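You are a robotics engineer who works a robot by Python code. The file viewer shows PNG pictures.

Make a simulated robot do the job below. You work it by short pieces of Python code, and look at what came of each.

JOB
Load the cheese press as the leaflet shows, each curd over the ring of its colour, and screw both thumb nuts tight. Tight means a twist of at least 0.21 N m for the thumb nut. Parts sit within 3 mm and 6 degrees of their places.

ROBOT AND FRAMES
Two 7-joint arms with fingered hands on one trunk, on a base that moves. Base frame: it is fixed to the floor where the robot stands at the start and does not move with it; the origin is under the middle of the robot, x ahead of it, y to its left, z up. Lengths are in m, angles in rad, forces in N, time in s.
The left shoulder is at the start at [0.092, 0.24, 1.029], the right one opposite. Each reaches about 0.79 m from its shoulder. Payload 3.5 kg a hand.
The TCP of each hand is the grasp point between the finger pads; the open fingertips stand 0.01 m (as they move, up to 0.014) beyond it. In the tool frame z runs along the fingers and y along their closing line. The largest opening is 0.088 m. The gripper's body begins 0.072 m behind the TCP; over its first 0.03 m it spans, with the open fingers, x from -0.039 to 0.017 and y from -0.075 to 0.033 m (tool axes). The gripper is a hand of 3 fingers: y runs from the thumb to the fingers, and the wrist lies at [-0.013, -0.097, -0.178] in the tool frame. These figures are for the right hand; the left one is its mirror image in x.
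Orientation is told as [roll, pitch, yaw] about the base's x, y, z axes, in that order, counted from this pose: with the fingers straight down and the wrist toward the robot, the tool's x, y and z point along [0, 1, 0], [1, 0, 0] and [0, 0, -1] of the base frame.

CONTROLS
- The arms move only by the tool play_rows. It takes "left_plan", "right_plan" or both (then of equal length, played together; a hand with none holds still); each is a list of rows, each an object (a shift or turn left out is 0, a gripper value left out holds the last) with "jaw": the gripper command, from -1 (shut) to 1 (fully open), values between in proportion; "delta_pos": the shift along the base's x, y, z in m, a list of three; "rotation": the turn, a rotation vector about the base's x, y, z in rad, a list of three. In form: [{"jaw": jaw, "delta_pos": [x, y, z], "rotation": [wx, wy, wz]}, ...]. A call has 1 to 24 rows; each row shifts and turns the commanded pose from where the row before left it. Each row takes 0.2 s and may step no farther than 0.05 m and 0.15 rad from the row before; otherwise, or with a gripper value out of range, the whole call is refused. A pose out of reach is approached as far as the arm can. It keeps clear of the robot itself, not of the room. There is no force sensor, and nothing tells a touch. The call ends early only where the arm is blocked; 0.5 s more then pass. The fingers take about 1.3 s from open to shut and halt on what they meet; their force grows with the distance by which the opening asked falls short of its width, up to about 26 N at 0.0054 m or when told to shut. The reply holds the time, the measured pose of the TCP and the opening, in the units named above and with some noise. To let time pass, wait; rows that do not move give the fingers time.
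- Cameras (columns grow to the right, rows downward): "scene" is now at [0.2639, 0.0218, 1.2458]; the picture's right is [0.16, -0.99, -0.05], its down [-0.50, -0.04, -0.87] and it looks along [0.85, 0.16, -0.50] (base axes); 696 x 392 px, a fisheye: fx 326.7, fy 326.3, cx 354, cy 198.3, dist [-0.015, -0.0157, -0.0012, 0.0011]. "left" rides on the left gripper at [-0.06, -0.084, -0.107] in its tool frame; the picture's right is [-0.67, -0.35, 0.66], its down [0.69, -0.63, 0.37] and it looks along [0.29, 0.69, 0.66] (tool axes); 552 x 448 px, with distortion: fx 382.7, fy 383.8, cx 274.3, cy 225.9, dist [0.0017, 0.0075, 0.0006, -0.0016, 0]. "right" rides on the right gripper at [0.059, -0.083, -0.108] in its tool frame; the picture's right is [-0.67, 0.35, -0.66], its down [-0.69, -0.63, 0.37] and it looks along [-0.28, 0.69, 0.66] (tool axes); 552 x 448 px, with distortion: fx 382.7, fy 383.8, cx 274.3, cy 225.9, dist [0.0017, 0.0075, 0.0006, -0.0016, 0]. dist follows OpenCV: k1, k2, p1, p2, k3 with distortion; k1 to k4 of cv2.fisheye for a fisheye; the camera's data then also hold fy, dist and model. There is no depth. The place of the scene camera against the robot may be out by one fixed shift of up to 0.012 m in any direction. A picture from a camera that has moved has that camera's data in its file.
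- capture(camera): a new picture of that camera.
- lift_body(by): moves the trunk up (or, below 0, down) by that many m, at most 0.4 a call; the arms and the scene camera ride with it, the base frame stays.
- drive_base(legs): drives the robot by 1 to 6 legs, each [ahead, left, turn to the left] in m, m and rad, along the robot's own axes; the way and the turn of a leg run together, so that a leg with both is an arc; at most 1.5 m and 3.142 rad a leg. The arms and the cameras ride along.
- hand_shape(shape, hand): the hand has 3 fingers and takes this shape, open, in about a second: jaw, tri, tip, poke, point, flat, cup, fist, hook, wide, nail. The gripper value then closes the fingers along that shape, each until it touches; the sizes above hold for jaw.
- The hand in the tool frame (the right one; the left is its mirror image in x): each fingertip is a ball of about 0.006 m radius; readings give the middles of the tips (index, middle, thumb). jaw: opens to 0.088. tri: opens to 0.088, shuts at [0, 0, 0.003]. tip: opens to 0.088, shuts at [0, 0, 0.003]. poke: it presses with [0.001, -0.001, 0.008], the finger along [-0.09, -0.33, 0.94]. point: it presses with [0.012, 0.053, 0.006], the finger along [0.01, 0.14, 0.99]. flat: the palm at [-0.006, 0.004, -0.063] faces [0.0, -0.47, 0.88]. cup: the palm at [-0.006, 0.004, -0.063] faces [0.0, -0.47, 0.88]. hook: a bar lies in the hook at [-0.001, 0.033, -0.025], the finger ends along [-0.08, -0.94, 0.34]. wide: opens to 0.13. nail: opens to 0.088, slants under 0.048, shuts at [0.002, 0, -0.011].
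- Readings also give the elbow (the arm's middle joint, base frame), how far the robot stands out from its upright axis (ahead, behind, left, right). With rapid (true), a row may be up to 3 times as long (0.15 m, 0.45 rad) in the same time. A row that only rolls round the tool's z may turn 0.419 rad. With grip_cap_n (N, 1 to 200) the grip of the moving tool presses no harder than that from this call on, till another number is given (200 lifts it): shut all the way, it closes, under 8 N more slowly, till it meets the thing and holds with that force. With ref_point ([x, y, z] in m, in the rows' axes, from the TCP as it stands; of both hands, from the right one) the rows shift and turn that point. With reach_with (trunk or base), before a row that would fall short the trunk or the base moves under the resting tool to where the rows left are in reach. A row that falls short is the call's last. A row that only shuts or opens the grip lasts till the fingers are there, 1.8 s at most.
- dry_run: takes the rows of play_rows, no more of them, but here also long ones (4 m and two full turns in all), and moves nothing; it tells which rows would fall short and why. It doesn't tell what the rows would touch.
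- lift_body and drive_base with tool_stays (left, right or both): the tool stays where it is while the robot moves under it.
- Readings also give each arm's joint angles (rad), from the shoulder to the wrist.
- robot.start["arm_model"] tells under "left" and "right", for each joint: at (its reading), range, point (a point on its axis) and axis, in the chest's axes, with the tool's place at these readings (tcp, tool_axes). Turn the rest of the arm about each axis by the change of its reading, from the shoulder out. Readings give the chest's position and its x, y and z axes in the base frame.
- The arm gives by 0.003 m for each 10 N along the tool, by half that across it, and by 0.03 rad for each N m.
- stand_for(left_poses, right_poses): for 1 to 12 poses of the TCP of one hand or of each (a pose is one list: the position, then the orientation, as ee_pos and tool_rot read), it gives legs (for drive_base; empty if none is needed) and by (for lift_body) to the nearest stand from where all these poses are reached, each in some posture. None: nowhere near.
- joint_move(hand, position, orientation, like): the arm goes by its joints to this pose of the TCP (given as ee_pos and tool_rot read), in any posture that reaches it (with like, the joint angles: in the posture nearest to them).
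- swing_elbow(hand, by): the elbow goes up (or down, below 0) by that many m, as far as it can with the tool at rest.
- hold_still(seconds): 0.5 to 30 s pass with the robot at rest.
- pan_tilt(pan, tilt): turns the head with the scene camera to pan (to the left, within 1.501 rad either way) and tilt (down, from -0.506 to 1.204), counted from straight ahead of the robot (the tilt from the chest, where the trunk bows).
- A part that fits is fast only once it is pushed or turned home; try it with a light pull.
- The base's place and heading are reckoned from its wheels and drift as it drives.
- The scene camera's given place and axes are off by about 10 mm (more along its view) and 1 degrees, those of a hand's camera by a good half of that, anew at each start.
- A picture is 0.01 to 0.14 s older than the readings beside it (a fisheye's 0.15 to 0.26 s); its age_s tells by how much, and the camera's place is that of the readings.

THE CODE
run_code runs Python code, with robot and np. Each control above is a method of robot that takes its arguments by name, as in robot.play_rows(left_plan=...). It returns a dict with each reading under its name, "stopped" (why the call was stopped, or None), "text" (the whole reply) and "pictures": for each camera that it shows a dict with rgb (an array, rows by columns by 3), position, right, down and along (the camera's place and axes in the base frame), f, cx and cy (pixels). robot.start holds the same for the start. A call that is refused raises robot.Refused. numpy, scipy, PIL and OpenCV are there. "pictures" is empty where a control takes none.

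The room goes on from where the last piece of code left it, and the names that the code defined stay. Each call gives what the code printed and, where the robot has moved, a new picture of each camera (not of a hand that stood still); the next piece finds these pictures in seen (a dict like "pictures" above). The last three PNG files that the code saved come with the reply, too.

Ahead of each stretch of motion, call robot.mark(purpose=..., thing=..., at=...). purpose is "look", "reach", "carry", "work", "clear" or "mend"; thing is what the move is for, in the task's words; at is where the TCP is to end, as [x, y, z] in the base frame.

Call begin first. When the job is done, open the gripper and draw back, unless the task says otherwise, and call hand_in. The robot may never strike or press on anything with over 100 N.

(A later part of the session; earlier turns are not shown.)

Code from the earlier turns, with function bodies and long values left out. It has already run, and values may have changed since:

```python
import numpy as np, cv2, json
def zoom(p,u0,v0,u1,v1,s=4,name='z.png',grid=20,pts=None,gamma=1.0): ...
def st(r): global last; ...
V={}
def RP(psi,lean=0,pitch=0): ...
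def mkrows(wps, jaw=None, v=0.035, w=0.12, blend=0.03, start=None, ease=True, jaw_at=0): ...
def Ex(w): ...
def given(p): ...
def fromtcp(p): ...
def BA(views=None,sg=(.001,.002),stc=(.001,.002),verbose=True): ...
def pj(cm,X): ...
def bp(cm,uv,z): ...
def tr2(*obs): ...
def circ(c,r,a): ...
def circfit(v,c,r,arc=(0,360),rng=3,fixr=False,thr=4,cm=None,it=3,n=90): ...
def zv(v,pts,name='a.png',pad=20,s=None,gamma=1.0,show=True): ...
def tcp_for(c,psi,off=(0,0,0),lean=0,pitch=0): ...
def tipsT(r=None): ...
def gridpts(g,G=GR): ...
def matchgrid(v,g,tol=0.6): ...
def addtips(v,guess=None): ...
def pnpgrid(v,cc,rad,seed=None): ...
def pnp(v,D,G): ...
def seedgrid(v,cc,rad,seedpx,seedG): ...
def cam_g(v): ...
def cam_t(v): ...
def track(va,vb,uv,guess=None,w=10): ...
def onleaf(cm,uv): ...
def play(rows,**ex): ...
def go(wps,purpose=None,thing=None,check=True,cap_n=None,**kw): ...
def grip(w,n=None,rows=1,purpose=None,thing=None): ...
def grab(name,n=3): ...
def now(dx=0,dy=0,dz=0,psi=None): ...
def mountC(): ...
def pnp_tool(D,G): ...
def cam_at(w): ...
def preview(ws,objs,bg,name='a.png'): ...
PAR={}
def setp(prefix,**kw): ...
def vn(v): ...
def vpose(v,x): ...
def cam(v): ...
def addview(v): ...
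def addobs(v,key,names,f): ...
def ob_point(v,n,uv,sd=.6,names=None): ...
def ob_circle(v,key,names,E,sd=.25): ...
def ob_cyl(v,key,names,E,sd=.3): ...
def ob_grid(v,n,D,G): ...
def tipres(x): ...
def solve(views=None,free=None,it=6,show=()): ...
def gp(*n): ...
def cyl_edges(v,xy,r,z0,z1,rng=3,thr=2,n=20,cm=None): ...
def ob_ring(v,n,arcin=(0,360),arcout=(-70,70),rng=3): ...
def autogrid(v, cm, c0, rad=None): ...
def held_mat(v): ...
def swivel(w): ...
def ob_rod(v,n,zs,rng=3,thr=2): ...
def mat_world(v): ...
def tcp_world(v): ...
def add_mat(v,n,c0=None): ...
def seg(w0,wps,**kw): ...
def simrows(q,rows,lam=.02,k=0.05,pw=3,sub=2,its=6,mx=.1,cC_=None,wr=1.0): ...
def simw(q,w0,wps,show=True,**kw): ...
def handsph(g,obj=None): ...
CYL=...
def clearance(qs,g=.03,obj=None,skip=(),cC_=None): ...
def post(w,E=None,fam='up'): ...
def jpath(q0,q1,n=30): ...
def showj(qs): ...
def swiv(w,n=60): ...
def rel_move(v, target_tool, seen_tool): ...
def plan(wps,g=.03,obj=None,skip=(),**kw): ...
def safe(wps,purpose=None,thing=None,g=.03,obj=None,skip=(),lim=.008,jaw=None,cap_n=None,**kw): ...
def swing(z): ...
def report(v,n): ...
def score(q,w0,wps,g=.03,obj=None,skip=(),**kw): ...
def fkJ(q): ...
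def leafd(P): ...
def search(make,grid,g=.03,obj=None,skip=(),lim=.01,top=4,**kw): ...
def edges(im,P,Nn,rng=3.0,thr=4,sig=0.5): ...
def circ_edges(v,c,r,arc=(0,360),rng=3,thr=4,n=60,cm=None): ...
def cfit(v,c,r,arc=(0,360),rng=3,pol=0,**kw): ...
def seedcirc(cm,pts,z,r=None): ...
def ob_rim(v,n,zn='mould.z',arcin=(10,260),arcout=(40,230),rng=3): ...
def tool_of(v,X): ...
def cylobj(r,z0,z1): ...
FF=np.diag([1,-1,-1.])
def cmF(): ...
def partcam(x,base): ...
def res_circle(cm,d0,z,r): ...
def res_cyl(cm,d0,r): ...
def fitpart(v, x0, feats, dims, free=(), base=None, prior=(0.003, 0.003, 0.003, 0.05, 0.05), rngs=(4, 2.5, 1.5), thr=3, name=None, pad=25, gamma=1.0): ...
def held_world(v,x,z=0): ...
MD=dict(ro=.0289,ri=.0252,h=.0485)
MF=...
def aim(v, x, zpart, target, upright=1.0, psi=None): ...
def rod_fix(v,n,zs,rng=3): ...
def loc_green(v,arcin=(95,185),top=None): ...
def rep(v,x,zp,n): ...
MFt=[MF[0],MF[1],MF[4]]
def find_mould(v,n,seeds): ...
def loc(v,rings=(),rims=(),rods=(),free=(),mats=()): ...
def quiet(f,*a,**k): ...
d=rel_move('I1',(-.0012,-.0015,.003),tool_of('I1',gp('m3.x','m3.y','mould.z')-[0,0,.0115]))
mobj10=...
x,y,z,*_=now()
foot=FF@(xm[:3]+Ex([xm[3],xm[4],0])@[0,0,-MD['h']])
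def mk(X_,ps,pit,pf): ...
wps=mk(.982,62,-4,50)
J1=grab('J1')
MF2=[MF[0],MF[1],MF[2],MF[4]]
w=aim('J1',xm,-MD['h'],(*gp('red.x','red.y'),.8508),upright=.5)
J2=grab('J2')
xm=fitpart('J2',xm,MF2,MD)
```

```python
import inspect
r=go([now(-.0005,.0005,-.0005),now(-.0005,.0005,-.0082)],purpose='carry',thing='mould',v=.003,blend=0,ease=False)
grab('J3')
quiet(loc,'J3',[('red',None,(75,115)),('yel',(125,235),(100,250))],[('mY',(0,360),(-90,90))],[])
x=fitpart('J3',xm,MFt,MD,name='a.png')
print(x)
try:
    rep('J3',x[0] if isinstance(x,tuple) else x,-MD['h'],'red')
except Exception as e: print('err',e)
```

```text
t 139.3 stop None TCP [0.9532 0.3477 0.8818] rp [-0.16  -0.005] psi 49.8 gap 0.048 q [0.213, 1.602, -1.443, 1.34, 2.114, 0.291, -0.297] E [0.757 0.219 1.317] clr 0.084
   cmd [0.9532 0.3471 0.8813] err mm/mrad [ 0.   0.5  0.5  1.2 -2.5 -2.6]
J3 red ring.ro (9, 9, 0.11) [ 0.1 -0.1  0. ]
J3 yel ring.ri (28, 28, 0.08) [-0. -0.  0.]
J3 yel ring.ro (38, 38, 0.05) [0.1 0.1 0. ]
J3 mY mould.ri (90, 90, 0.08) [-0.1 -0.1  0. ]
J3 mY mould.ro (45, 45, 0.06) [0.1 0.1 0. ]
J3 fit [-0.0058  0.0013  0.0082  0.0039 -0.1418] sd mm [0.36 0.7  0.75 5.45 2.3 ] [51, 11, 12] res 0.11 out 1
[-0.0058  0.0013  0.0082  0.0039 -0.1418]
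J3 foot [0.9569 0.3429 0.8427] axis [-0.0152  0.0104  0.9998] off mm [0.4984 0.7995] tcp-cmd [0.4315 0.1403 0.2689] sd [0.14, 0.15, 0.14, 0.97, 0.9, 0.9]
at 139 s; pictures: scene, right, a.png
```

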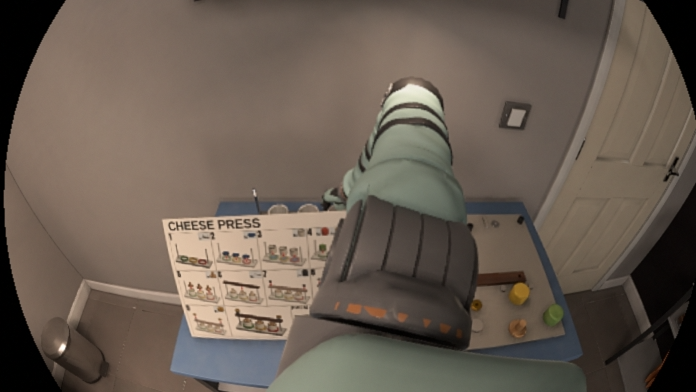

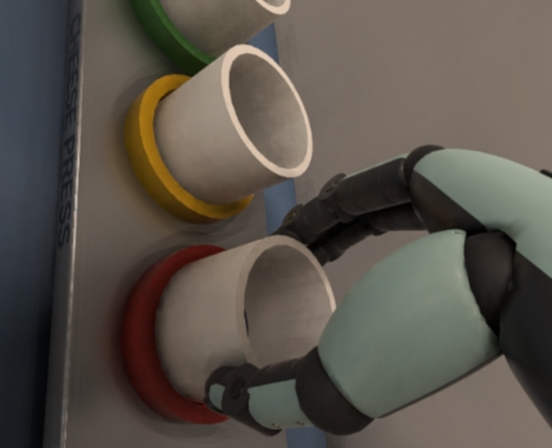

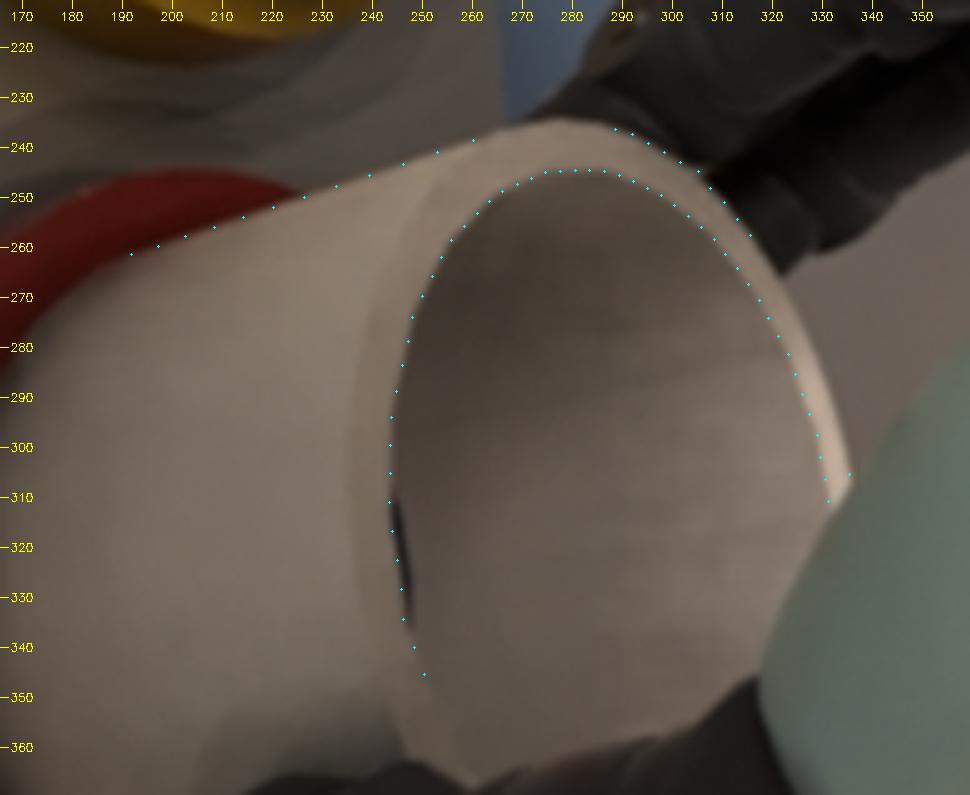

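```python
grip(.068,200,purpose='clear',thing='mould')
grab('J4')
CYL['mR']=(0.9565,0.3422,0.891,0.029)
print({k:(v['rgb'].shape if isinstance(v,dict) and 'rgb' in v else type(v)) for k,v in list(V.items())[:3]})
print(V['J4'].keys())
from PIL import Image
ims=[V[k]['rgb'] for k in ['G1','G2','I1','D1','R3','E1']]
M=np.vstack([np.hstack(ims[:3]),np.hstack(ims[3:])])
Image.fromarray(np.clip(M,0,255).astype(np.uint8)).save('a.png')
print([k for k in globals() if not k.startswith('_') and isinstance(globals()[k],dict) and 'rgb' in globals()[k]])
```

```text
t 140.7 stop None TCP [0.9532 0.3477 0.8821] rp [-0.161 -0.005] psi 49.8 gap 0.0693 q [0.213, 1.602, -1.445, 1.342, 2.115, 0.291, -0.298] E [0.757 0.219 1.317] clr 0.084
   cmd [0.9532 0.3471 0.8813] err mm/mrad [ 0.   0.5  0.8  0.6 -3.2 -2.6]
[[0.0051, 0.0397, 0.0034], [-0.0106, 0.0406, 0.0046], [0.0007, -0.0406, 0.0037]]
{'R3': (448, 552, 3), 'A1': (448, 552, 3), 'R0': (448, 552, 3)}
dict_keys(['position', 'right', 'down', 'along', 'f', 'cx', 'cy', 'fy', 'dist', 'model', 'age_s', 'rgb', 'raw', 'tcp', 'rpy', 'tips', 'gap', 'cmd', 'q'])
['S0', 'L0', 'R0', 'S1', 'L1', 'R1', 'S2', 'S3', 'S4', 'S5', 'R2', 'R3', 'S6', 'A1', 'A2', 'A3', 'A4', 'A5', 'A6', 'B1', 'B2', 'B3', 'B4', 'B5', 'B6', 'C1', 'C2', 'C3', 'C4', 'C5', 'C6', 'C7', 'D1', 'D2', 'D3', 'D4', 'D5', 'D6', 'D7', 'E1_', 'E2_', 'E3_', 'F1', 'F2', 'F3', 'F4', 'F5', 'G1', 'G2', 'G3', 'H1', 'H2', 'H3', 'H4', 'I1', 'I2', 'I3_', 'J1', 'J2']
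at 141 s; pictures: scene, right, a.png
```

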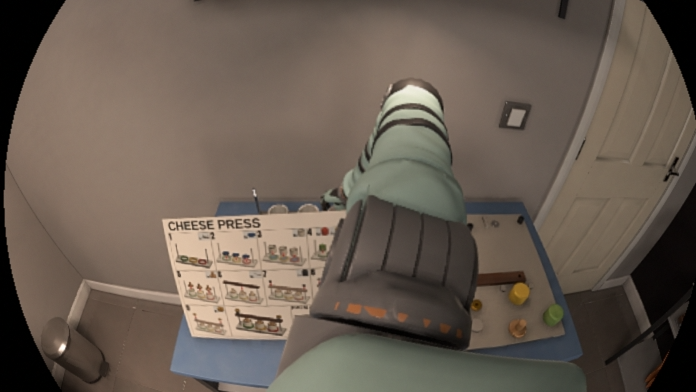

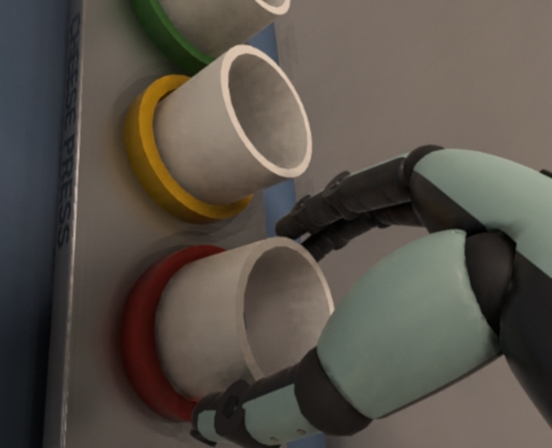

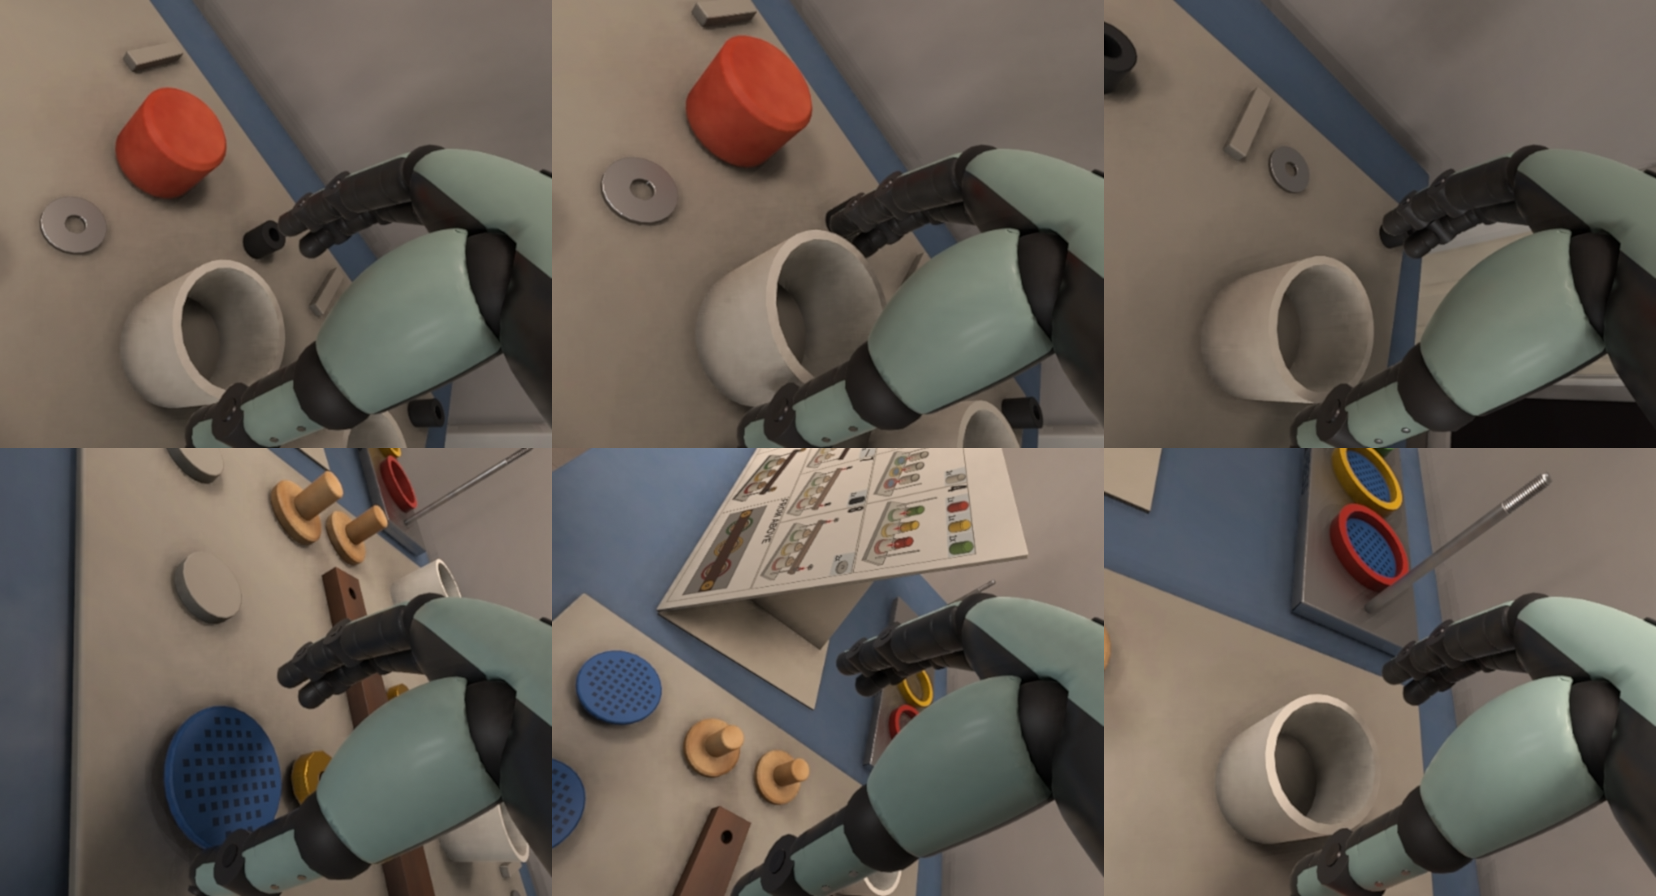

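```python
zoom(V['G2'],120,20,280,180,s=6,name='a.png',grid=10)
zoom(V['R3'],140,0,480,170,s=4,name='b.png',grid=20)
ims=[globals()[k]['rgb'] for k in ['S2','S3','S4','S5']]
M=np.vstack([np.hstack(ims[:2]),np.hstack(ims[2:])])
Image.fromarray(np.clip(M,0,255).astype(np.uint8)).save('c.png')
for k in ['G1','G2','G3']:
    print(k,cam(k))
```

```text
G1 (array([[ 0.4483, -0.5054,  0.7373],
       [-0.5949, -0.7843, -0.1759],
       [ 0.6672, -0.3598, -0.6522]]), array([0.7655, 0.0022, 1.0085]))
G2 (array([[ 0.4489, -0.5058,  0.7366],
       [-0.5953, -0.7841, -0.1756],
       [ 0.6664, -0.3597, -0.6531]]), array([ 0.7697, -0.0013,  0.9722]))
G3 (array([[ 0.448 , -0.5055,  0.7374],
       [-0.5953, -0.784 , -0.1758],
       [ 0.667 , -0.3602, -0.6522]]), array([ 0.7696, -0.0012,  0.9722]))
at 141 s; pictures: a.png, b.png, c.png
```

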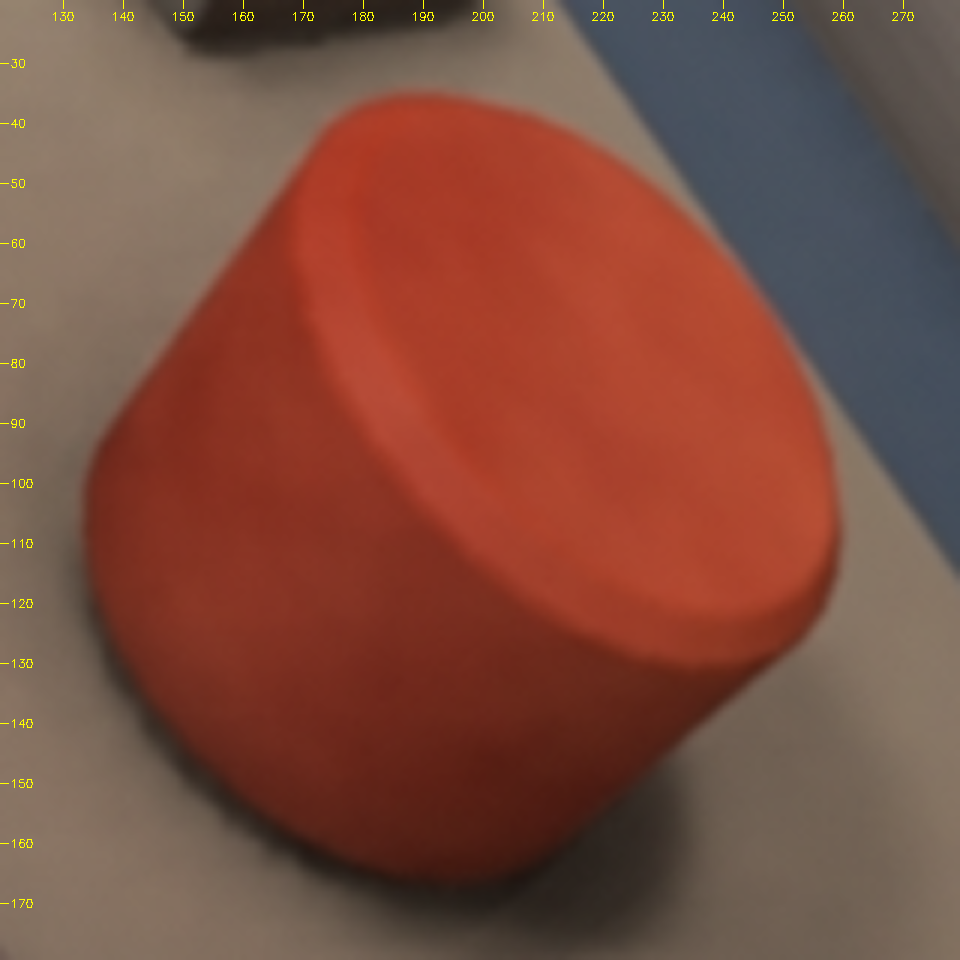

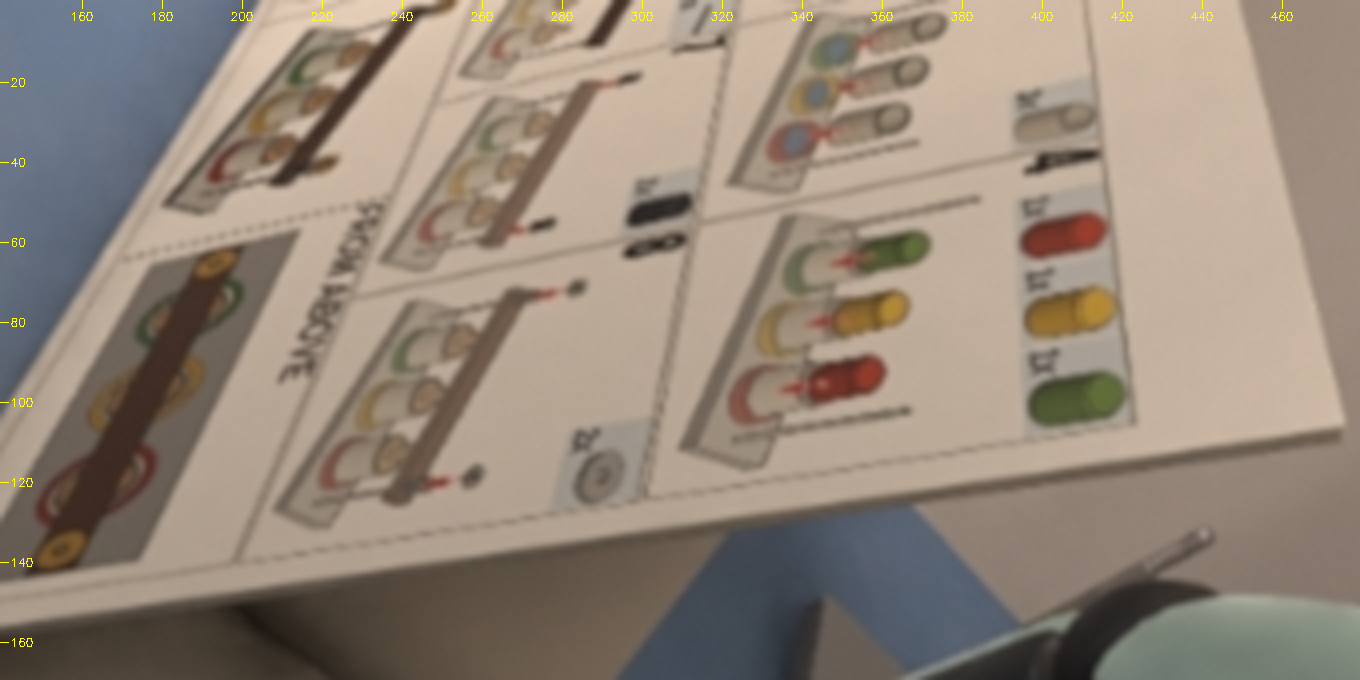

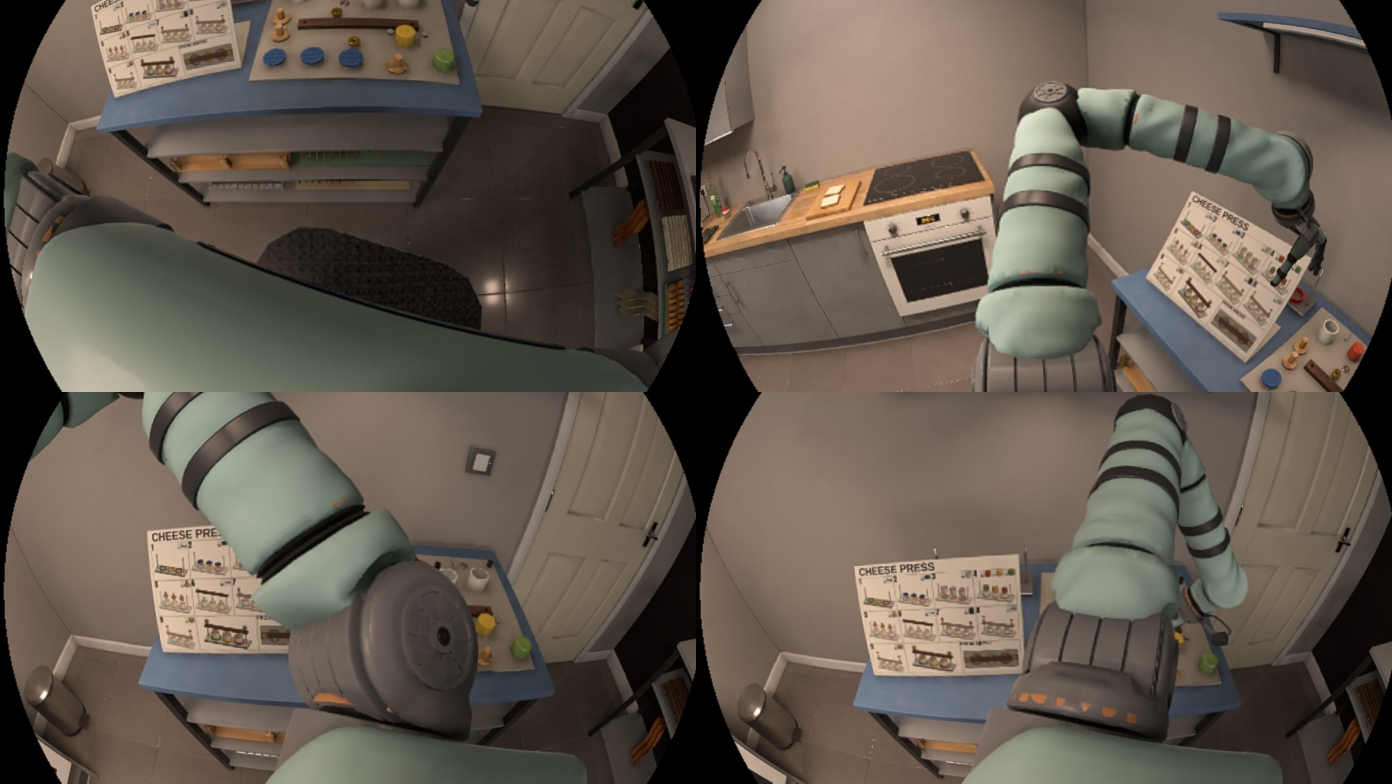

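```python
from scipy.ndimage import map_coordinates, gaussian_filter
from scipy.optimize import least_squares as LSQ
from scipy.spatial.transform import Rotation as SR
import cv2
def _val(s,d):
    if isinstance(s,str): return eval(s,{},d)
    return s
def featpts(cm,x,f,d):
    """3D points and tangents for feature f of a body of revolution at x=[x,y,z,rx,ry]"""
    Rm=SR.from_rotvec([x[3],x[4],0]).as_matrix(); c=np.array(x[:3]); e=Rm.T@(c-cm[1]); a0=np.arctan2(e[1],e[0])
    if f[0]=='c':
        z=_val(f[1],d); r=_val(f[2],d)
        a=np.concatenate([np.linspace(p,q,max(3,int(abs(q-p)/f[5] if len(f)>5 else abs(q-p)/6))) for p,q in f[3]]); a=a0+np.radians(a)
        Pn=np.c_[r*np.cos(a),r*np.sin(a),0*a+z]; Tn=np.c_[-np.sin(a),np.cos(a),0*a]
    else:
        z0=_val(f[1],d);z1=_val(f[2],d); r=_val(f[3],d); dd=np.hypot(e[0],e[1]); al=np.pi/2+np.arcsin(min(r/dd,.99))
        n=f[5] if len(f)>5 else 10
        Pn=np.vstack([np.c_[np.full(n,r*np.cos(a0+s*al)),np.full(n,r*np.sin(a0+s*al)),np.linspace(z0,z1,n)] for s in f[4]]); Tn=np.tile([0,0,1.],(len(Pn),1))
    return Pn@Rm.T+c, Tn@Rm.T
def featuv(cm,x,f,d):
    X,Tn=featpts(cm,x,f,d); uv=np.atleast_2d(pj(cm,X)); t=np.atleast_2d(pj(cm,X+1e-4*Tn))-uv; t/=np.linalg.norm(t,axis=1)[:,None]+1e-12
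    return uv,np.c_[-t[:,1],t[:,0]]
def findedge(img,uv,nn,rng,thr=2.5,wcol=None):
    s=np.arange(-rng-1,rng+1.01,.25); out=[]
    tt=np.c_[nn[:,1],-nn[:,0]]
    prof=0
    for o in (-1,0,1):
        Q=uv[:,None,:]+s[None,:,None]*nn[:,None,:]+o*tt[:,None,:]
        prof=prof+np.stack([map_coordinates(img[...,k],[Q[...,1],Q[...,0]],order=1,mode='nearest') for k in range(3)],-1)/3
    g=(prof[:,8:]-prof[:,:-8])/2; sc=s[4:-4]
    g=np.linalg.norm(g,axis=-1)/1.7 if wcol is None else np.abs(g@np.array(wcol))
    k=np.argmax(g,1); ok=(k>0)&(k<g.shape[1]-1)&(g.max(1)>thr)&(uv[:,0]>3)&(uv[:,0]<img.shape[1]-4)&(uv[:,1]>3)&(uv[:,1]<img.shape[0]-4)
    k2=np.clip(k,1,g.shape[1]-2); i=np.arange(len(k)); a,b,c=g[i,k2-1],g[i,k2],g[i,k2+1]
    off=sc[k2]+.25*np.clip((a-c)/(2*(a-2*b+c)-1e-9),-1,1)
    return uv+off[:,None]*nn,ok
def fitrev(obs,x0,dims,free=(),fixx=(3,4),rngs=(5,3,2,1.5),thr=2.5,prior=(.01,.01,.01,.1,.1),name='a.png',pad=15,wcol=None,gamma=1.0,s=None,dprior=.005):
    """obs: list of (view, feats[, cm]); returns x, dims"""
    x=np.array(list(x0)+[0]*(5-len(x0)),float); xi=x.copy(); d=dict(dims); d0=dict(dims); ix=[i for i in range(5) if i not in fixx]
    def un(p):
        xx=x.copy(); xx[ix]=p[:len(ix)]; dd=dict(d); dd.update(zip(free,p[len(ix):])); return xx,dd
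    O=[(o[0],o[1],o[2] if len(o)>2 else cam(o[0]),gaussian_filter(V[o[0]]['rgb'].astype(float),(.5,.5,0))) for o in obs]
    for rng in rngs:
        E=[]
        for v,fs,cm,img in O:
            for f in fs:
                uv,nn=featuv(cm,x,f,d); e,ok=findedge(img,uv,nn,rng,thr,wcol); E.append((v,cm,f,e,ok))
        def res(p):
            xx,dd=un(p); R_=[]
            for v,cm,f,e,ok in E:
                uv,nn=featuv(cm,xx,f,dd); R_.append((((e-uv)*nn).sum(1))[ok]/.3)
            R_.append((xx-xi)[ix]/np.array(prior)[ix]); R_.append([(dd[k]-d0[k])/dprior for k in free])
            return np.concatenate(R_)
        p0=np.r_[x[ix],[d[k] for k in free]]
        so=LSQ(res,p0,loss='cauchy',f_scale=1.5,x_scale=1e-3); x,d=un(so.x)
    sd=np.sqrt(np.diag(np.linalg.inv(so.jac.T@so.jac)))
    info=[];pts={}
    for v,cm,f,e,ok in E:
        uv,nn=featuv(cm,x,f,d); rr=(((e-uv)*nn).sum(1))[ok]; info.append((int(ok.sum()),len(ok),round(float(np.median(rr)),2) if ok.any() else 0,round(float(np.median(abs(rr))),2) if ok.any() else 0)); pts.setdefault(v,[]).append((uv,e[ok]))
    print('fit',np.round(x,4),{k:round(float(d[k]),4) for k in free},'sd mm',np.round(sd*1e3,2)); print('   ',info)
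    if name:
        tiles=[]
        for v,L in pts.items():
            U=np.vstack([l[0] for l in L]); img=V[v]['rgb']; H,W=img.shape[:2]
            u0,v0=np.maximum(U.min(0)-pad,0).astype(int); u1,v1=np.minimum(U.max(0)+pad,[W,H]).astype(int)
            sc=s or max(2,int(700/max(u1-u0,v1-v0)))
            t=cv2.resize((255*(np.clip(img[v0:v1,u0:u1],0,255)/255.)**gamma).astype(np.uint8),None,fx=sc,fy=sc,interpolation=cv2.INTER_CUBIC)
            for uv,e in L:
                for p in uv: cv2.circle(t,(int((p[0]-u0+.5)*sc),int((p[1]-v0+.5)*sc)),1,(0,255,255),-1)
                for p in e: t[np.clip(int((p[1]-v0+.5)*sc),0,t.shape[0]-1),np.clip(int((p[0]-u0+.5)*sc),0,t.shape[1]-1)]=(255,255,0)
            tiles.append(t)
        Hh=max(t.shape[0] for t in tiles); Image.fromarray(np.hstack([np.pad(t,((0,Hh-t.shape[0]),(0,4),(0,0))) for t in tiles])).save(name)
    return x,d
print(bp(cam('G2'),(218,80),.867),bp(cam('G1'),(189,127),.867))
CD={'r':.023,'h':.038,'c':.003,'rt':.020,'cb':.002}
CF=[('c',0,'rt',[(-70,70)],0),('c',0,'rt',[(130,260)],0),('c','-c','r',[(110,250)],0),('s','-c-.002','-h+.005','r',(1,-1)),('c','-h+cb','r',[(110,250)],0)]
c0=bp(cam('G2'),(218,80),.867)
xr,CD=fitrev([('G1',CF),('G2',CF)],c0,CD,free=('r','h','c','rt'),rngs=(6,4,3,2,1.5),thr=1.5)
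```

```text
[0.9175 0.0346 0.867 ] [0.919  0.0339 0.867 ]
fit [0.9217 0.0346 0.8661 0.     0.    ] {'r': 0.0249, 'h': 0.0427, 'c': 0.0029, 'rt': 0.0221} sd mm [0.24 0.06 0.19 0.05 0.11 0.07 0.05]
    [(21, 23, -0.08, 0.14), (16, 21, 0.03, 0.15), (21, 23, -0.09, 0.2), (20, 20, 0.14, 0.15), (12, 23, -0.23, 0.48), (21, 23, -0.01, 0.15), (17, 21, -0.02, 0.22), (20, 23, 0.08, 0.3), (20, 20, -0.15, 0.15), (14, 23, 0.0, 0.53)]
at 141 s; pictures: a.png
```

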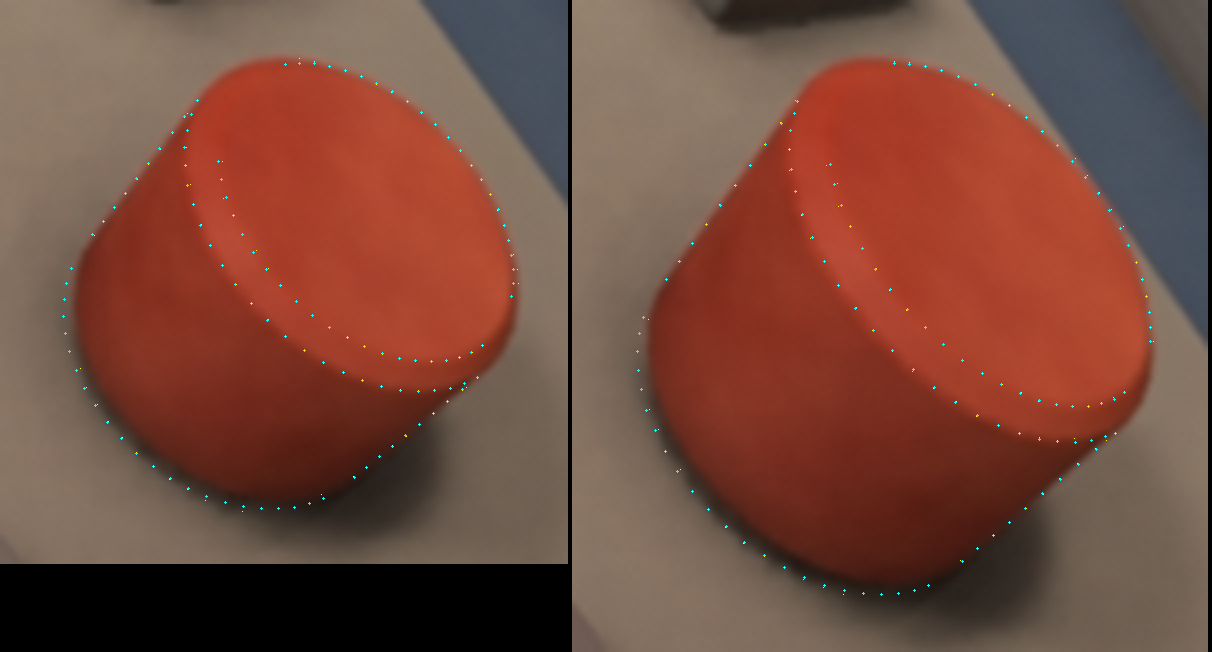

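```python
CD={'r':.0245,'h':.038,'c':.003,'rt':.0218}
CF=[('c','h','r-c',[(-70,70)],0),('c','h-c','r',[(120,240)],0),('s','h-c-.002','c+.003','r',(1,-1)),('c','c','r',[(110,250)],0)]
CF2=CF+[('c','h','r-c',[(130,260)],0)]
for v in ['G1','G2','G3']:
    xr,d=fitrev([(v,CF2)],[.9217,.0346,.8297],CD,free=('r','h','c'),fixx=(2,3,4),rngs=(4,3,2,1.5),thr=1.,wcol=(1,-.8,-.3),name='a.png')
print(PAR['mould.z'],MD, gp('ring.ri','ring.ro'))
```

```text
fit [0.9186 0.0339 0.8297 0.     0.    ] {'r': 0.0245, 'h': 0.0388, 'c': 0.0026} sd mm [0.08 0.04 0.04 0.09 0.05]
    [(21, 23, 0.16, 0.16), (19, 20, 0.46, 0.46), (20, 20, 0.03, 0.24), (23, 23, -0.01, 0.15), (16, 21, -0.01, 0.2)]
fit [0.9177 0.0337 0.8297 0.     0.    ] {'r': 0.0243, 'h': 0.0388, 'c': 0.0025} sd mm [0.08 0.04 0.04 0.07 0.05]
    [(23, 23, 0.21, 0.21), (16, 20, 0.92, 0.92), (20, 20, 0.1, 0.22), (23, 23, -0.03, 0.12), (21, 21, 0.0, 0.17)]
fit [0.9175 0.0337 0.8297 0.     0.    ] {'r': 0.0243, 'h': 0.0388, 'c': 0.0026} sd mm [0.08 0.04 0.04 0.07 0.05]
    [(23, 23, 0.25, 0.25), (18, 20, 0.85, 0.85), (20, 20, 0.14, 0.21), (23, 23, 0.0, 0.05), (20, 21, -0.01, 0.25)]
0.8774781093110459 {'ro': 0.0289, 'ri': np.float64(0.02514539962883642), 'h': np.float64(0.047844484180179704)} [0.0295 0.036 ]
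at 141 s; pictures: a.png
```

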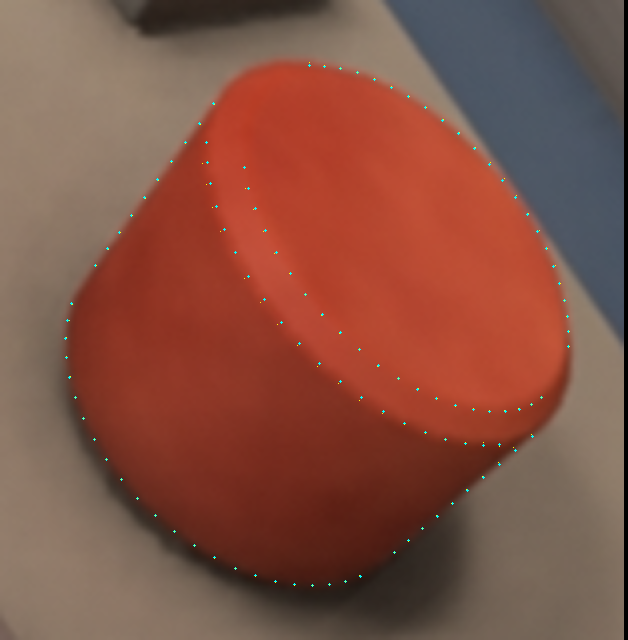

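```python
import dis,io,contextlib
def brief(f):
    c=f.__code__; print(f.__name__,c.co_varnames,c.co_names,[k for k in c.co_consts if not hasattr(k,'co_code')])
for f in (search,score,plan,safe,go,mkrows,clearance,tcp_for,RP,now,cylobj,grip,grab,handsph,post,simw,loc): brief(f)
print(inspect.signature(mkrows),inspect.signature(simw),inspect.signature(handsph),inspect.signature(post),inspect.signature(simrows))
print(now())
```

```text
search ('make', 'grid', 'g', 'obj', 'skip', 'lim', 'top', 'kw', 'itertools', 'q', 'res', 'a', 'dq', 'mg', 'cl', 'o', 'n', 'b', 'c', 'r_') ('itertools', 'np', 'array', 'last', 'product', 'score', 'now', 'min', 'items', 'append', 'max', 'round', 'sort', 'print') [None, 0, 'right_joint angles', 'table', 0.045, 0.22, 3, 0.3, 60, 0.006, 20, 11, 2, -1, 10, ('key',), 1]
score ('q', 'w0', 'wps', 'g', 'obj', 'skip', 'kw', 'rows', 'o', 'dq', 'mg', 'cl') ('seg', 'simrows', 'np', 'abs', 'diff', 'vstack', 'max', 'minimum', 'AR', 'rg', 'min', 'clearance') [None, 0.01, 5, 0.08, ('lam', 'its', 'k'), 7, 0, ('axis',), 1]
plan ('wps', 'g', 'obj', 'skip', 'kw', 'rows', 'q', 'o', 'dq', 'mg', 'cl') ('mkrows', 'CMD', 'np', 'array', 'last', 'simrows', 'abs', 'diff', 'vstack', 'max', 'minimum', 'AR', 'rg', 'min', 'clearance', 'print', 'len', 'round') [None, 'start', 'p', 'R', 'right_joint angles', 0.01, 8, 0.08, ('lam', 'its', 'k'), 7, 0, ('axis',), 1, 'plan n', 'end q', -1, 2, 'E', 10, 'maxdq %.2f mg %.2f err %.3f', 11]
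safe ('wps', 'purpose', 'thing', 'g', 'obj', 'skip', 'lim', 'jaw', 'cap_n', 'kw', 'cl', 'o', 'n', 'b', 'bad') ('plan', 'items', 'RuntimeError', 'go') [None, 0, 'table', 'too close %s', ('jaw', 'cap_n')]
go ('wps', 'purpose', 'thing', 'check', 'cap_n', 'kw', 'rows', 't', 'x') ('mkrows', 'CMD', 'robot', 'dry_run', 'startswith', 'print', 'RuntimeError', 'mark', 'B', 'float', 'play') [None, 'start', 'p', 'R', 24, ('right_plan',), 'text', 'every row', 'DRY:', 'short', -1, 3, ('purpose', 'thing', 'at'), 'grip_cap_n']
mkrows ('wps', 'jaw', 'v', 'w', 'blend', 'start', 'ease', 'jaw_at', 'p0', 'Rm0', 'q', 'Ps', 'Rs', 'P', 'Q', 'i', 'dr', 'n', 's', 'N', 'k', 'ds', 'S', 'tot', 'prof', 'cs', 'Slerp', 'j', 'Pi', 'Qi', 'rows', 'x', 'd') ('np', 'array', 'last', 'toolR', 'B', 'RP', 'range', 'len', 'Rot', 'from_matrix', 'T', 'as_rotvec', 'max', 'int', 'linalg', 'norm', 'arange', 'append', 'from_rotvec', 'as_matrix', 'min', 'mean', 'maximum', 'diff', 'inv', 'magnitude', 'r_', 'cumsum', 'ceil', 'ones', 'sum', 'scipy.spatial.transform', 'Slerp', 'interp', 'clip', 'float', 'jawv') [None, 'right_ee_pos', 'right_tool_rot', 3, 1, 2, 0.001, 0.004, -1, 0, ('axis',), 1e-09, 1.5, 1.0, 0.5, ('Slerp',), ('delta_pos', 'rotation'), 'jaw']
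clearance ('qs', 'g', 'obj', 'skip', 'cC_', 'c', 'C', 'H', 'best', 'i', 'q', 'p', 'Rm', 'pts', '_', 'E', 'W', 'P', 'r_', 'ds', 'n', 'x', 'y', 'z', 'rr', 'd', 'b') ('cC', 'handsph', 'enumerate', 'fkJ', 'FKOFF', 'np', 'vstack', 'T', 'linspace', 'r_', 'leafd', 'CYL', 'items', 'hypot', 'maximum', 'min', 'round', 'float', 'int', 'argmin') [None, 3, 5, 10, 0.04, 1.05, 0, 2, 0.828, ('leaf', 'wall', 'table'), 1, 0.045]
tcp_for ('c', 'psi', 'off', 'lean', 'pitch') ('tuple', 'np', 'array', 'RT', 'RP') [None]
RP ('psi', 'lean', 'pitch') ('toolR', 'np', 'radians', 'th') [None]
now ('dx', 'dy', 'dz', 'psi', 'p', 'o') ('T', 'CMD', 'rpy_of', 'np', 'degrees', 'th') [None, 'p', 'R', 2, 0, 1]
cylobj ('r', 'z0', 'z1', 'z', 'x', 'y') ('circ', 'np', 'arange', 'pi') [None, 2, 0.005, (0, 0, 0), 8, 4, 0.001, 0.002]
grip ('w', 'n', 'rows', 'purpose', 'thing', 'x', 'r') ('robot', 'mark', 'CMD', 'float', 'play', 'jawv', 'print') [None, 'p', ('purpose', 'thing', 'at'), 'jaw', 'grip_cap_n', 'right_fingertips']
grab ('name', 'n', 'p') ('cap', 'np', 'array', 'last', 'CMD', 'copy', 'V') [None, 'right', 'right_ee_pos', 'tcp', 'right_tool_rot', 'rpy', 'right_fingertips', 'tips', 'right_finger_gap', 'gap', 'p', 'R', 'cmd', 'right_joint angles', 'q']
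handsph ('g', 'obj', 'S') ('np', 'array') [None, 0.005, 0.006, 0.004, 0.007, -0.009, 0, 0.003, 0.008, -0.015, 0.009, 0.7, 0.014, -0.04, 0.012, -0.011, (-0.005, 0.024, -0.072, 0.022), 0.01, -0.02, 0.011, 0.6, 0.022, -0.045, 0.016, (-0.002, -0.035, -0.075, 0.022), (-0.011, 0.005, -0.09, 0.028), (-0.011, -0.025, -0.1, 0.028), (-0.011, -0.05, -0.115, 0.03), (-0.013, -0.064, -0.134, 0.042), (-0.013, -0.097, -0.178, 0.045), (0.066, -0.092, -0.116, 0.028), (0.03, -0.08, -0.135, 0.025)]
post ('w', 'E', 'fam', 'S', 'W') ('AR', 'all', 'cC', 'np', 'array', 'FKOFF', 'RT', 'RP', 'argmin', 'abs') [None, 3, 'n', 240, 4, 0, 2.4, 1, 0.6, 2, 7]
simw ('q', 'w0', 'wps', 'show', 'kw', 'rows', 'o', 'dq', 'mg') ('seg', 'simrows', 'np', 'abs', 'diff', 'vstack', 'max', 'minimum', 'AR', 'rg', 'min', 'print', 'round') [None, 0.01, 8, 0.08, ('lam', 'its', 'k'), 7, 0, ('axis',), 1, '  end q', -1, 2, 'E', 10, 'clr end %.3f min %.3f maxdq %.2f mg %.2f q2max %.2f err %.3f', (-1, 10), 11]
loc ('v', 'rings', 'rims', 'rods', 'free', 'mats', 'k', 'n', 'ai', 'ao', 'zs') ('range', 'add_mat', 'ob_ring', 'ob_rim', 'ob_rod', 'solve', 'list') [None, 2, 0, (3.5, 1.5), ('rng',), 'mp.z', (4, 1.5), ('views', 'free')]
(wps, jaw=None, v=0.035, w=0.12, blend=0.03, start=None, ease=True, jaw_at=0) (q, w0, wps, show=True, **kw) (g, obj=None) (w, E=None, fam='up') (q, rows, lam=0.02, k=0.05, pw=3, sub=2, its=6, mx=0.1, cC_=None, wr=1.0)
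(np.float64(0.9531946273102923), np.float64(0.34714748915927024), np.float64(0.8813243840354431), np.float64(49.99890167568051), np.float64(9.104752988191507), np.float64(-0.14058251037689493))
at 141 s; pictures: none, as the robot has not moved
```

```python
CYL['cred']=(0.918,0.034,0.869,0.0245)
q0=np.array(last['right_joint angles'])
cobj=cylobj(.0245,-.0045,.034)
def mk(psi,lean,xx,pt):
    return [now(0,0,.035),(xx,.335,1.0,60,lean,pt),(xx,.25,1.0,65,lean,pt),(.918,.034,.95,psi,lean,0),(.918,.034,.905,psi,lean,0)]
search(mk,[(30,40,50,60),(0,5,10),(.978,.988),(0,-4)],g=.068,skip=('mR',),top=8)
```

```text
0.79 (30, 10, 0.978, -4) 0.37 0.65 [-0.32  1.59 -1.68  1.21  1.65  0.93  0.32  0.74  0.15  1.31] {'leaf': (0.026, 0, 16), 'wall': (0.023, 3, 1), 'rodR': (0.018, 3, 2), 'mY': (0.009, 0, 0)}
0.79 (40, 10, 0.978, -4) 0.37 0.65 [-0.35  1.55 -1.68  1.11  1.48  1.05  0.29  0.73  0.14  1.3 ] {'leaf': (0.026, 0, 16), 'wall': (0.023, 3, 1), 'rodR': (0.018, 3, 2), 'mY': (0.009, 0, 0)}
0.79 (50, 10, 0.978, -4) 0.37 0.65 [-0.38  1.5  -1.68  0.99  1.31  1.16  0.26  0.73  0.13  1.29] {'leaf': (0.026, 0, 16), 'wall': (0.023, 3, 1), 'rodR': (0.018, 3, 2), 'mY': (0.009, 0, 0)}
0.79 (60, 10, 0.978, -4) 0.37 0.65 [-0.41  1.43 -1.67  0.84  1.14  1.28  0.22  0.72  0.12  1.27] {'leaf': (0.026, 0, 16), 'wall': (0.023, 3, 1), 'rodR': (0.018, 3, 2), 'mY': (0.009, 0, 0)}
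0.83 (30, 10, 0.988, -4) 0.41 0.67 [-0.33  1.59 -1.67  1.21  1.65  0.93  0.32  0.74  0.15  1.31] {'leaf': (0.026, 0, 16), 'wall': (0.013, 4, 1), 'rodR': (0.013, 3, 2), 'mY': (0.009, 0, 0)}
0.83 (40, 10, 0.988, -4) 0.41 0.67 [-0.36  1.55 -1.67  1.11  1.47  1.04  0.29  0.73  0.14  1.3 ] {'leaf': (0.026, 0, 16), 'wall': (0.013, 4, 1), 'rodR': (0.013, 3, 2), 'mY': (0.009, 0, 0)}
0.83 (50, 10, 0.988, -4) 0.41 0.67 [-0.39  1.5  -1.66  0.99  1.3   1.16  0.26  0.73  0.13  1.29] {'leaf': (0.026, 0, 16), 'wall': (0.013, 4, 1), 'rodR': (0.013, 3, 2), 'mY': (0.009, 0, 0)}
0.83 (60, 10, 0.988, -4) 0.41 0.67 [-0.41  1.44 -1.66  0.85  1.14  1.28  0.22  0.72  0.12  1.28] {'leaf': (0.026, 0, 16), 'wall': (0.013, 4, 1), 'rodR': (0.013, 3, 2), 'mY': (0.009, 0, 0)}
at 141 s; pictures: none, as the robot has not moved
```

```python
qp=np.array([-0.38,1.5,-1.68,0.99,1.31,1.16,0.26])
for lean in (0,5,10):
  for psi in (40,50,60):
    for pt in (0,-4):
        w0=(.918,.034,.905,50,lean,0)
        wps=[(.918,.034,.96,50,lean,0),(.978,.24,1.028,65,lean,pt),(.978,.335,1.028,60,lean,pt),(.956,.346,.95,psi,lean,0),(.956,.343,.9035,psi,lean,0)]
        r=score(qp,w0,wps,g=.049,obj=cobj,skip=('mR','cred'))
        print(lean,psi,pt,[ (np.round(x,2) if not isinstance(x,dict) else {k:v for k,v in x.items() if v[0]<.03}) for x in r if not (isinstance(x,np.ndarray) and x.ndim==2)])
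```

```text
0 40 0 [np.float64(0.95), np.float64(0.05), {'leaf': (0.021, 15, 16), 'wall': (0.029, 9, 1), 'rodR': (0.019, 12, 2), 'mY': (0.027, 15, 0)}]
0 40 -4 [np.float64(0.7), np.float64(0.05), {'leaf': (0.021, 15, 16), 'wall': (0.029, 9, 1), 'rodR': (0.018, 9, 41), 'mY': (0.027, 15, 0)}]
0 50 0 [np.float64(0.63), np.float64(0.56), {'wall': (0.029, 9, 1), 'rodR': (0.013, 11, 2), 'mY': (0.018, 14, 0)}]
0 50 -4 [np.float64(0.54), np.float64(0.56), {'wall': (0.029, 9, 1), 'rodR': (0.012, 11, 2), 'mY': (0.018, 14, 0)}]
0 60 0 [np.float64(0.24), np.float64(0.56), {'wall': (0.029, 9, 1), 'rodR': (0.009, 11, 2), 'mY': (0.011, 14, 0)}]
0 60 -4 [np.float64(0.16), np.float64(0.56), {'wall': (0.029, 9, 1), 'rodR': (0.008, 11, 2), 'mY': (0.011, 14, 0)}]
5 40 0 [np.float64(0.95), np.float64(0.05), {'leaf': (0.021, 15, 16), 'wall': (0.029, 9, 1), 'rodR': (0.019, 12, 2), 'mY': (0.027, 15, 0)}]
5 40 -4 [np.float64(0.7), np.float64(0.05), {'leaf': (0.021, 15, 16), 'wall': (0.029, 9, 1), 'rodR': (0.018, 9, 41), 'mY': (0.027, 15, 0)}]
5 50 0 [np.float64(0.63), np.float64(0.56), {'wall': (0.029, 9, 1), 'rodR': (0.013, 11, 2), 'mY': (0.018, 14, 0)}]
5 50 -4 [np.float64(0.54), np.float64(0.56), {'wall': (0.029, 9, 1), 'rodR': (0.012, 11, 2), 'mY': (0.018, 14, 0)}]
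5 60 0 [np.float64(0.24), np.float64(0.56), {'wall': (0.029, 9, 1), 'rodR': (0.009, 11, 2), 'mY': (0.011, 14, 0)}]
5 60 -4 [np.float64(0.16), np.float64(0.56), {'wall': (0.029, 9, 1), 'rodR': (0.008, 11, 2), 'mY': (0.011, 14, 0)}]
10 40 0 [np.float64(0.95), np.float64(0.05), {'leaf': (0.021, 15, 16), 'wall': (0.029, 9, 1), 'rodR': (0.019, 12, 2), 'mY': (0.027, 15, 0)}]
10 40 -4 [np.float64(0.7), np.float64(0.05), {'leaf': (0.021, 15, 16), 'wall': (0.029, 9, 1), 'rodR': (0.018, 9, 41), 'mY': (0.027, 15, 0)}]
10 50 0 [np.float64(0.63), np.float64(0.56), {'wall': (0.029, 9, 1), 'rodR': (0.013, 11, 2), 'mY': (0.018, 14, 0)}]
10 50 -4 [np.float64(0.54), np.float64(0.56), {'wall': (0.029, 9, 1), 'rodR': (0.012, 11, 2), 'mY': (0.018, 14, 0)}]
10 60 0 [np.float64(0.24), np.float64(0.56), {'wall': (0.029, 9, 1), 'rodR': (0.009, 11, 2), 'mY': (0.011, 14, 0)}]
10 60 -4 [np.float64(0.16), np.float64(0.56), {'wall': (0.029, 9, 1), 'rodR': (0.008, 11, 2), 'mY': (0.011, 14, 0)}]
at 141 s; pictures: none, as the robot has not moved
```

```python
OFFJ=(-.001,-.0015,.0035)
wg=tcp_for((.918,.0338,.8605),50,OFFJ,10,0); print(wg)
wg=tuple(np.array(wg[:3])+[.0005,.0005,0])+tuple(wg[3:])
up=lambda w,dz:(w[0],w[1],w[2]+dz)+tuple(w[3:])
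wps=[now(0,0,.035),(.978,.335,1.0,60,10,-4),(.978,.25,1.0,65,10,-4),up(wg,.075),up(wg,.03),wg]
r=safe(wps,'reach','red curd',g=.068,skip=('mR','cred'),jaw=.068)
grab('K1')
```

```text
(np.float64(0.9177441971323361), np.float64(0.03597275502590928), np.float64(0.8637731789578759), 50, 10, 0)
plan n 16 end q [-0.36  1.35 -1.67  0.81  1.3   1.11  0.32] E [0.71 0.12 1.25] maxdq 0.36 mg 0.65 err 0.000 {'leaf': (0.026, 0, 16), 'wall': (0.023, 4, 1), 'table': (0.025, 15, 0), 'rodR': (0.018, 3, 2), 'mY': (0.009, 0, 0)}
t 144.9 stop None TCP [0.9175 0.0368 0.8655] rp [-0.173 -0.002] psi 49.7 gap 0.0693 q [-0.377, 1.349, -1.62, 0.805, 1.274, 1.091, 0.33] E [0.711 0.129 1.249] clr 0.227
   cmd [0.9182 0.0365 0.8638] err mm/mrad [-0.7  0.3  1.7  2.5 -0.1 -4.6]
at 145 s; pictures: scene, right
```

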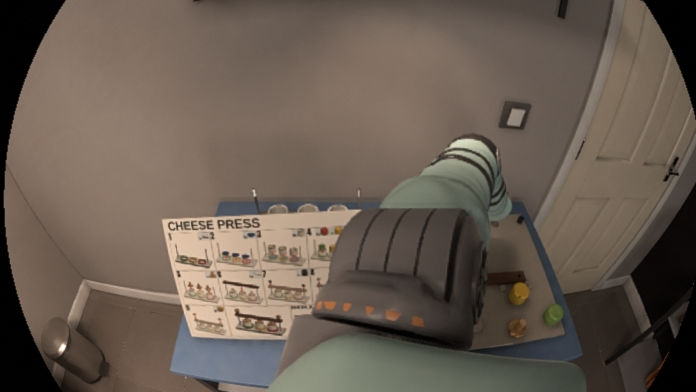

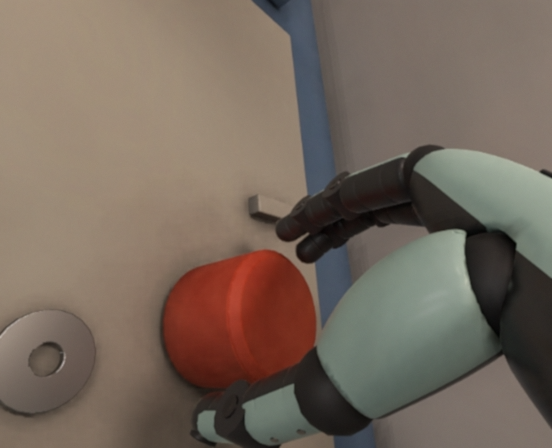

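```python
CD={'r':.0244,'h':.0388,'c':.0027}
CFh=[('c','h','r-c',[(-10,70)],0),('c','h-c','r',[(100,200)],0),('s','h-c-.002','c+.003','r',(1,)),('c','c','r',[(110,215)],0),('c','h','r-c',[(110,200)],0)]
x,d=fitrev([('K1',CFh)],[.918,.0338,.8297],CD,free=(),fixx=(3,4),rngs=(6,4,3,2,1.5),thr=1.,wcol=(1,-.8,-.3),name='a.png')
print(tool_of('K1',x[:3]+[0,0,.0308]), tcp_world('K1'))
```

```text
fit [0.918  0.0322 0.8305 0.     0.    ] {} sd mm [0.11 0.05 0.12]
    [(13, 13, 0.15, 0.15), (15, 16, 0.83, 0.83), (10, 10, 0.11, 0.14), (17, 17, -0.15, 0.15), (0, 15, 0, 0)]
[-0.0022 -0.0028  0.0033] (array([0.9177, 0.036 , 0.8642]), array([[-0.7519,  0.6457,  0.1331],
       [ 0.636 ,  0.7636, -0.1114],
       [-0.1736,  0.0009, -0.9848]]))
at 145 s; pictures: a.png
```

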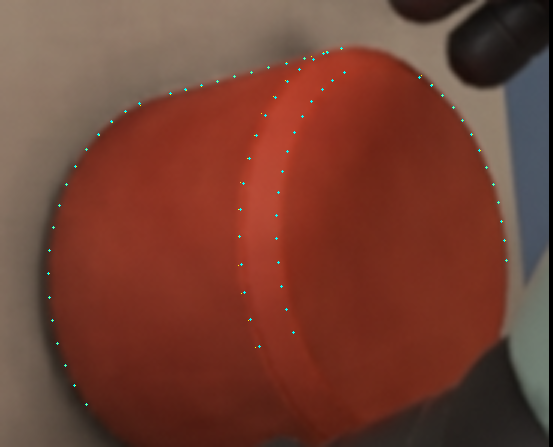

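```python
grip(0,10,purpose='reach',thing='red curd')
grab('K2')
x,d=fitrev([('K2',CFh)],x[:3],CD,free=(),fixx=(),rngs=(4,3,2,1.5),thr=1.,name='a.png')
print(tool_of('K2',x[:3]+[0,0,.0308]))
```

```text
t 146.4 stop None TCP [0.9175 0.0369 0.8656] rp [-0.173 -0.002] psi 49.7 gap 0.0473 q [-0.377, 1.349, -1.62, 0.805, 1.274, 1.091, 0.33] E [0.71  0.127 1.248] clr 0.228
   cmd [0.9182 0.0365 0.8638] err mm/mrad [-0.8  0.5  1.8  2.5 -0.1 -4.6]
[[0.0041, 0.0287, 0.004], [-0.0098, 0.0283, 0.004], [-0.0002, -0.0321, 0.0033]]
fit [ 0.918   0.0322  0.8308 -0.005   0.0141] {} sd mm [0.12 0.07 0.11 2.29 1.34]
    [(13, 13, 0.04, 0.12), (13, 16, -0.01, 0.24), (10, 10, 0.03, 0.06), (15, 17, 0.06, 0.16), (14, 15, 0.0, 0.16)]
[-0.0023 -0.0028  0.0031]
at 146 s; pictures: scene, right, a.png
```

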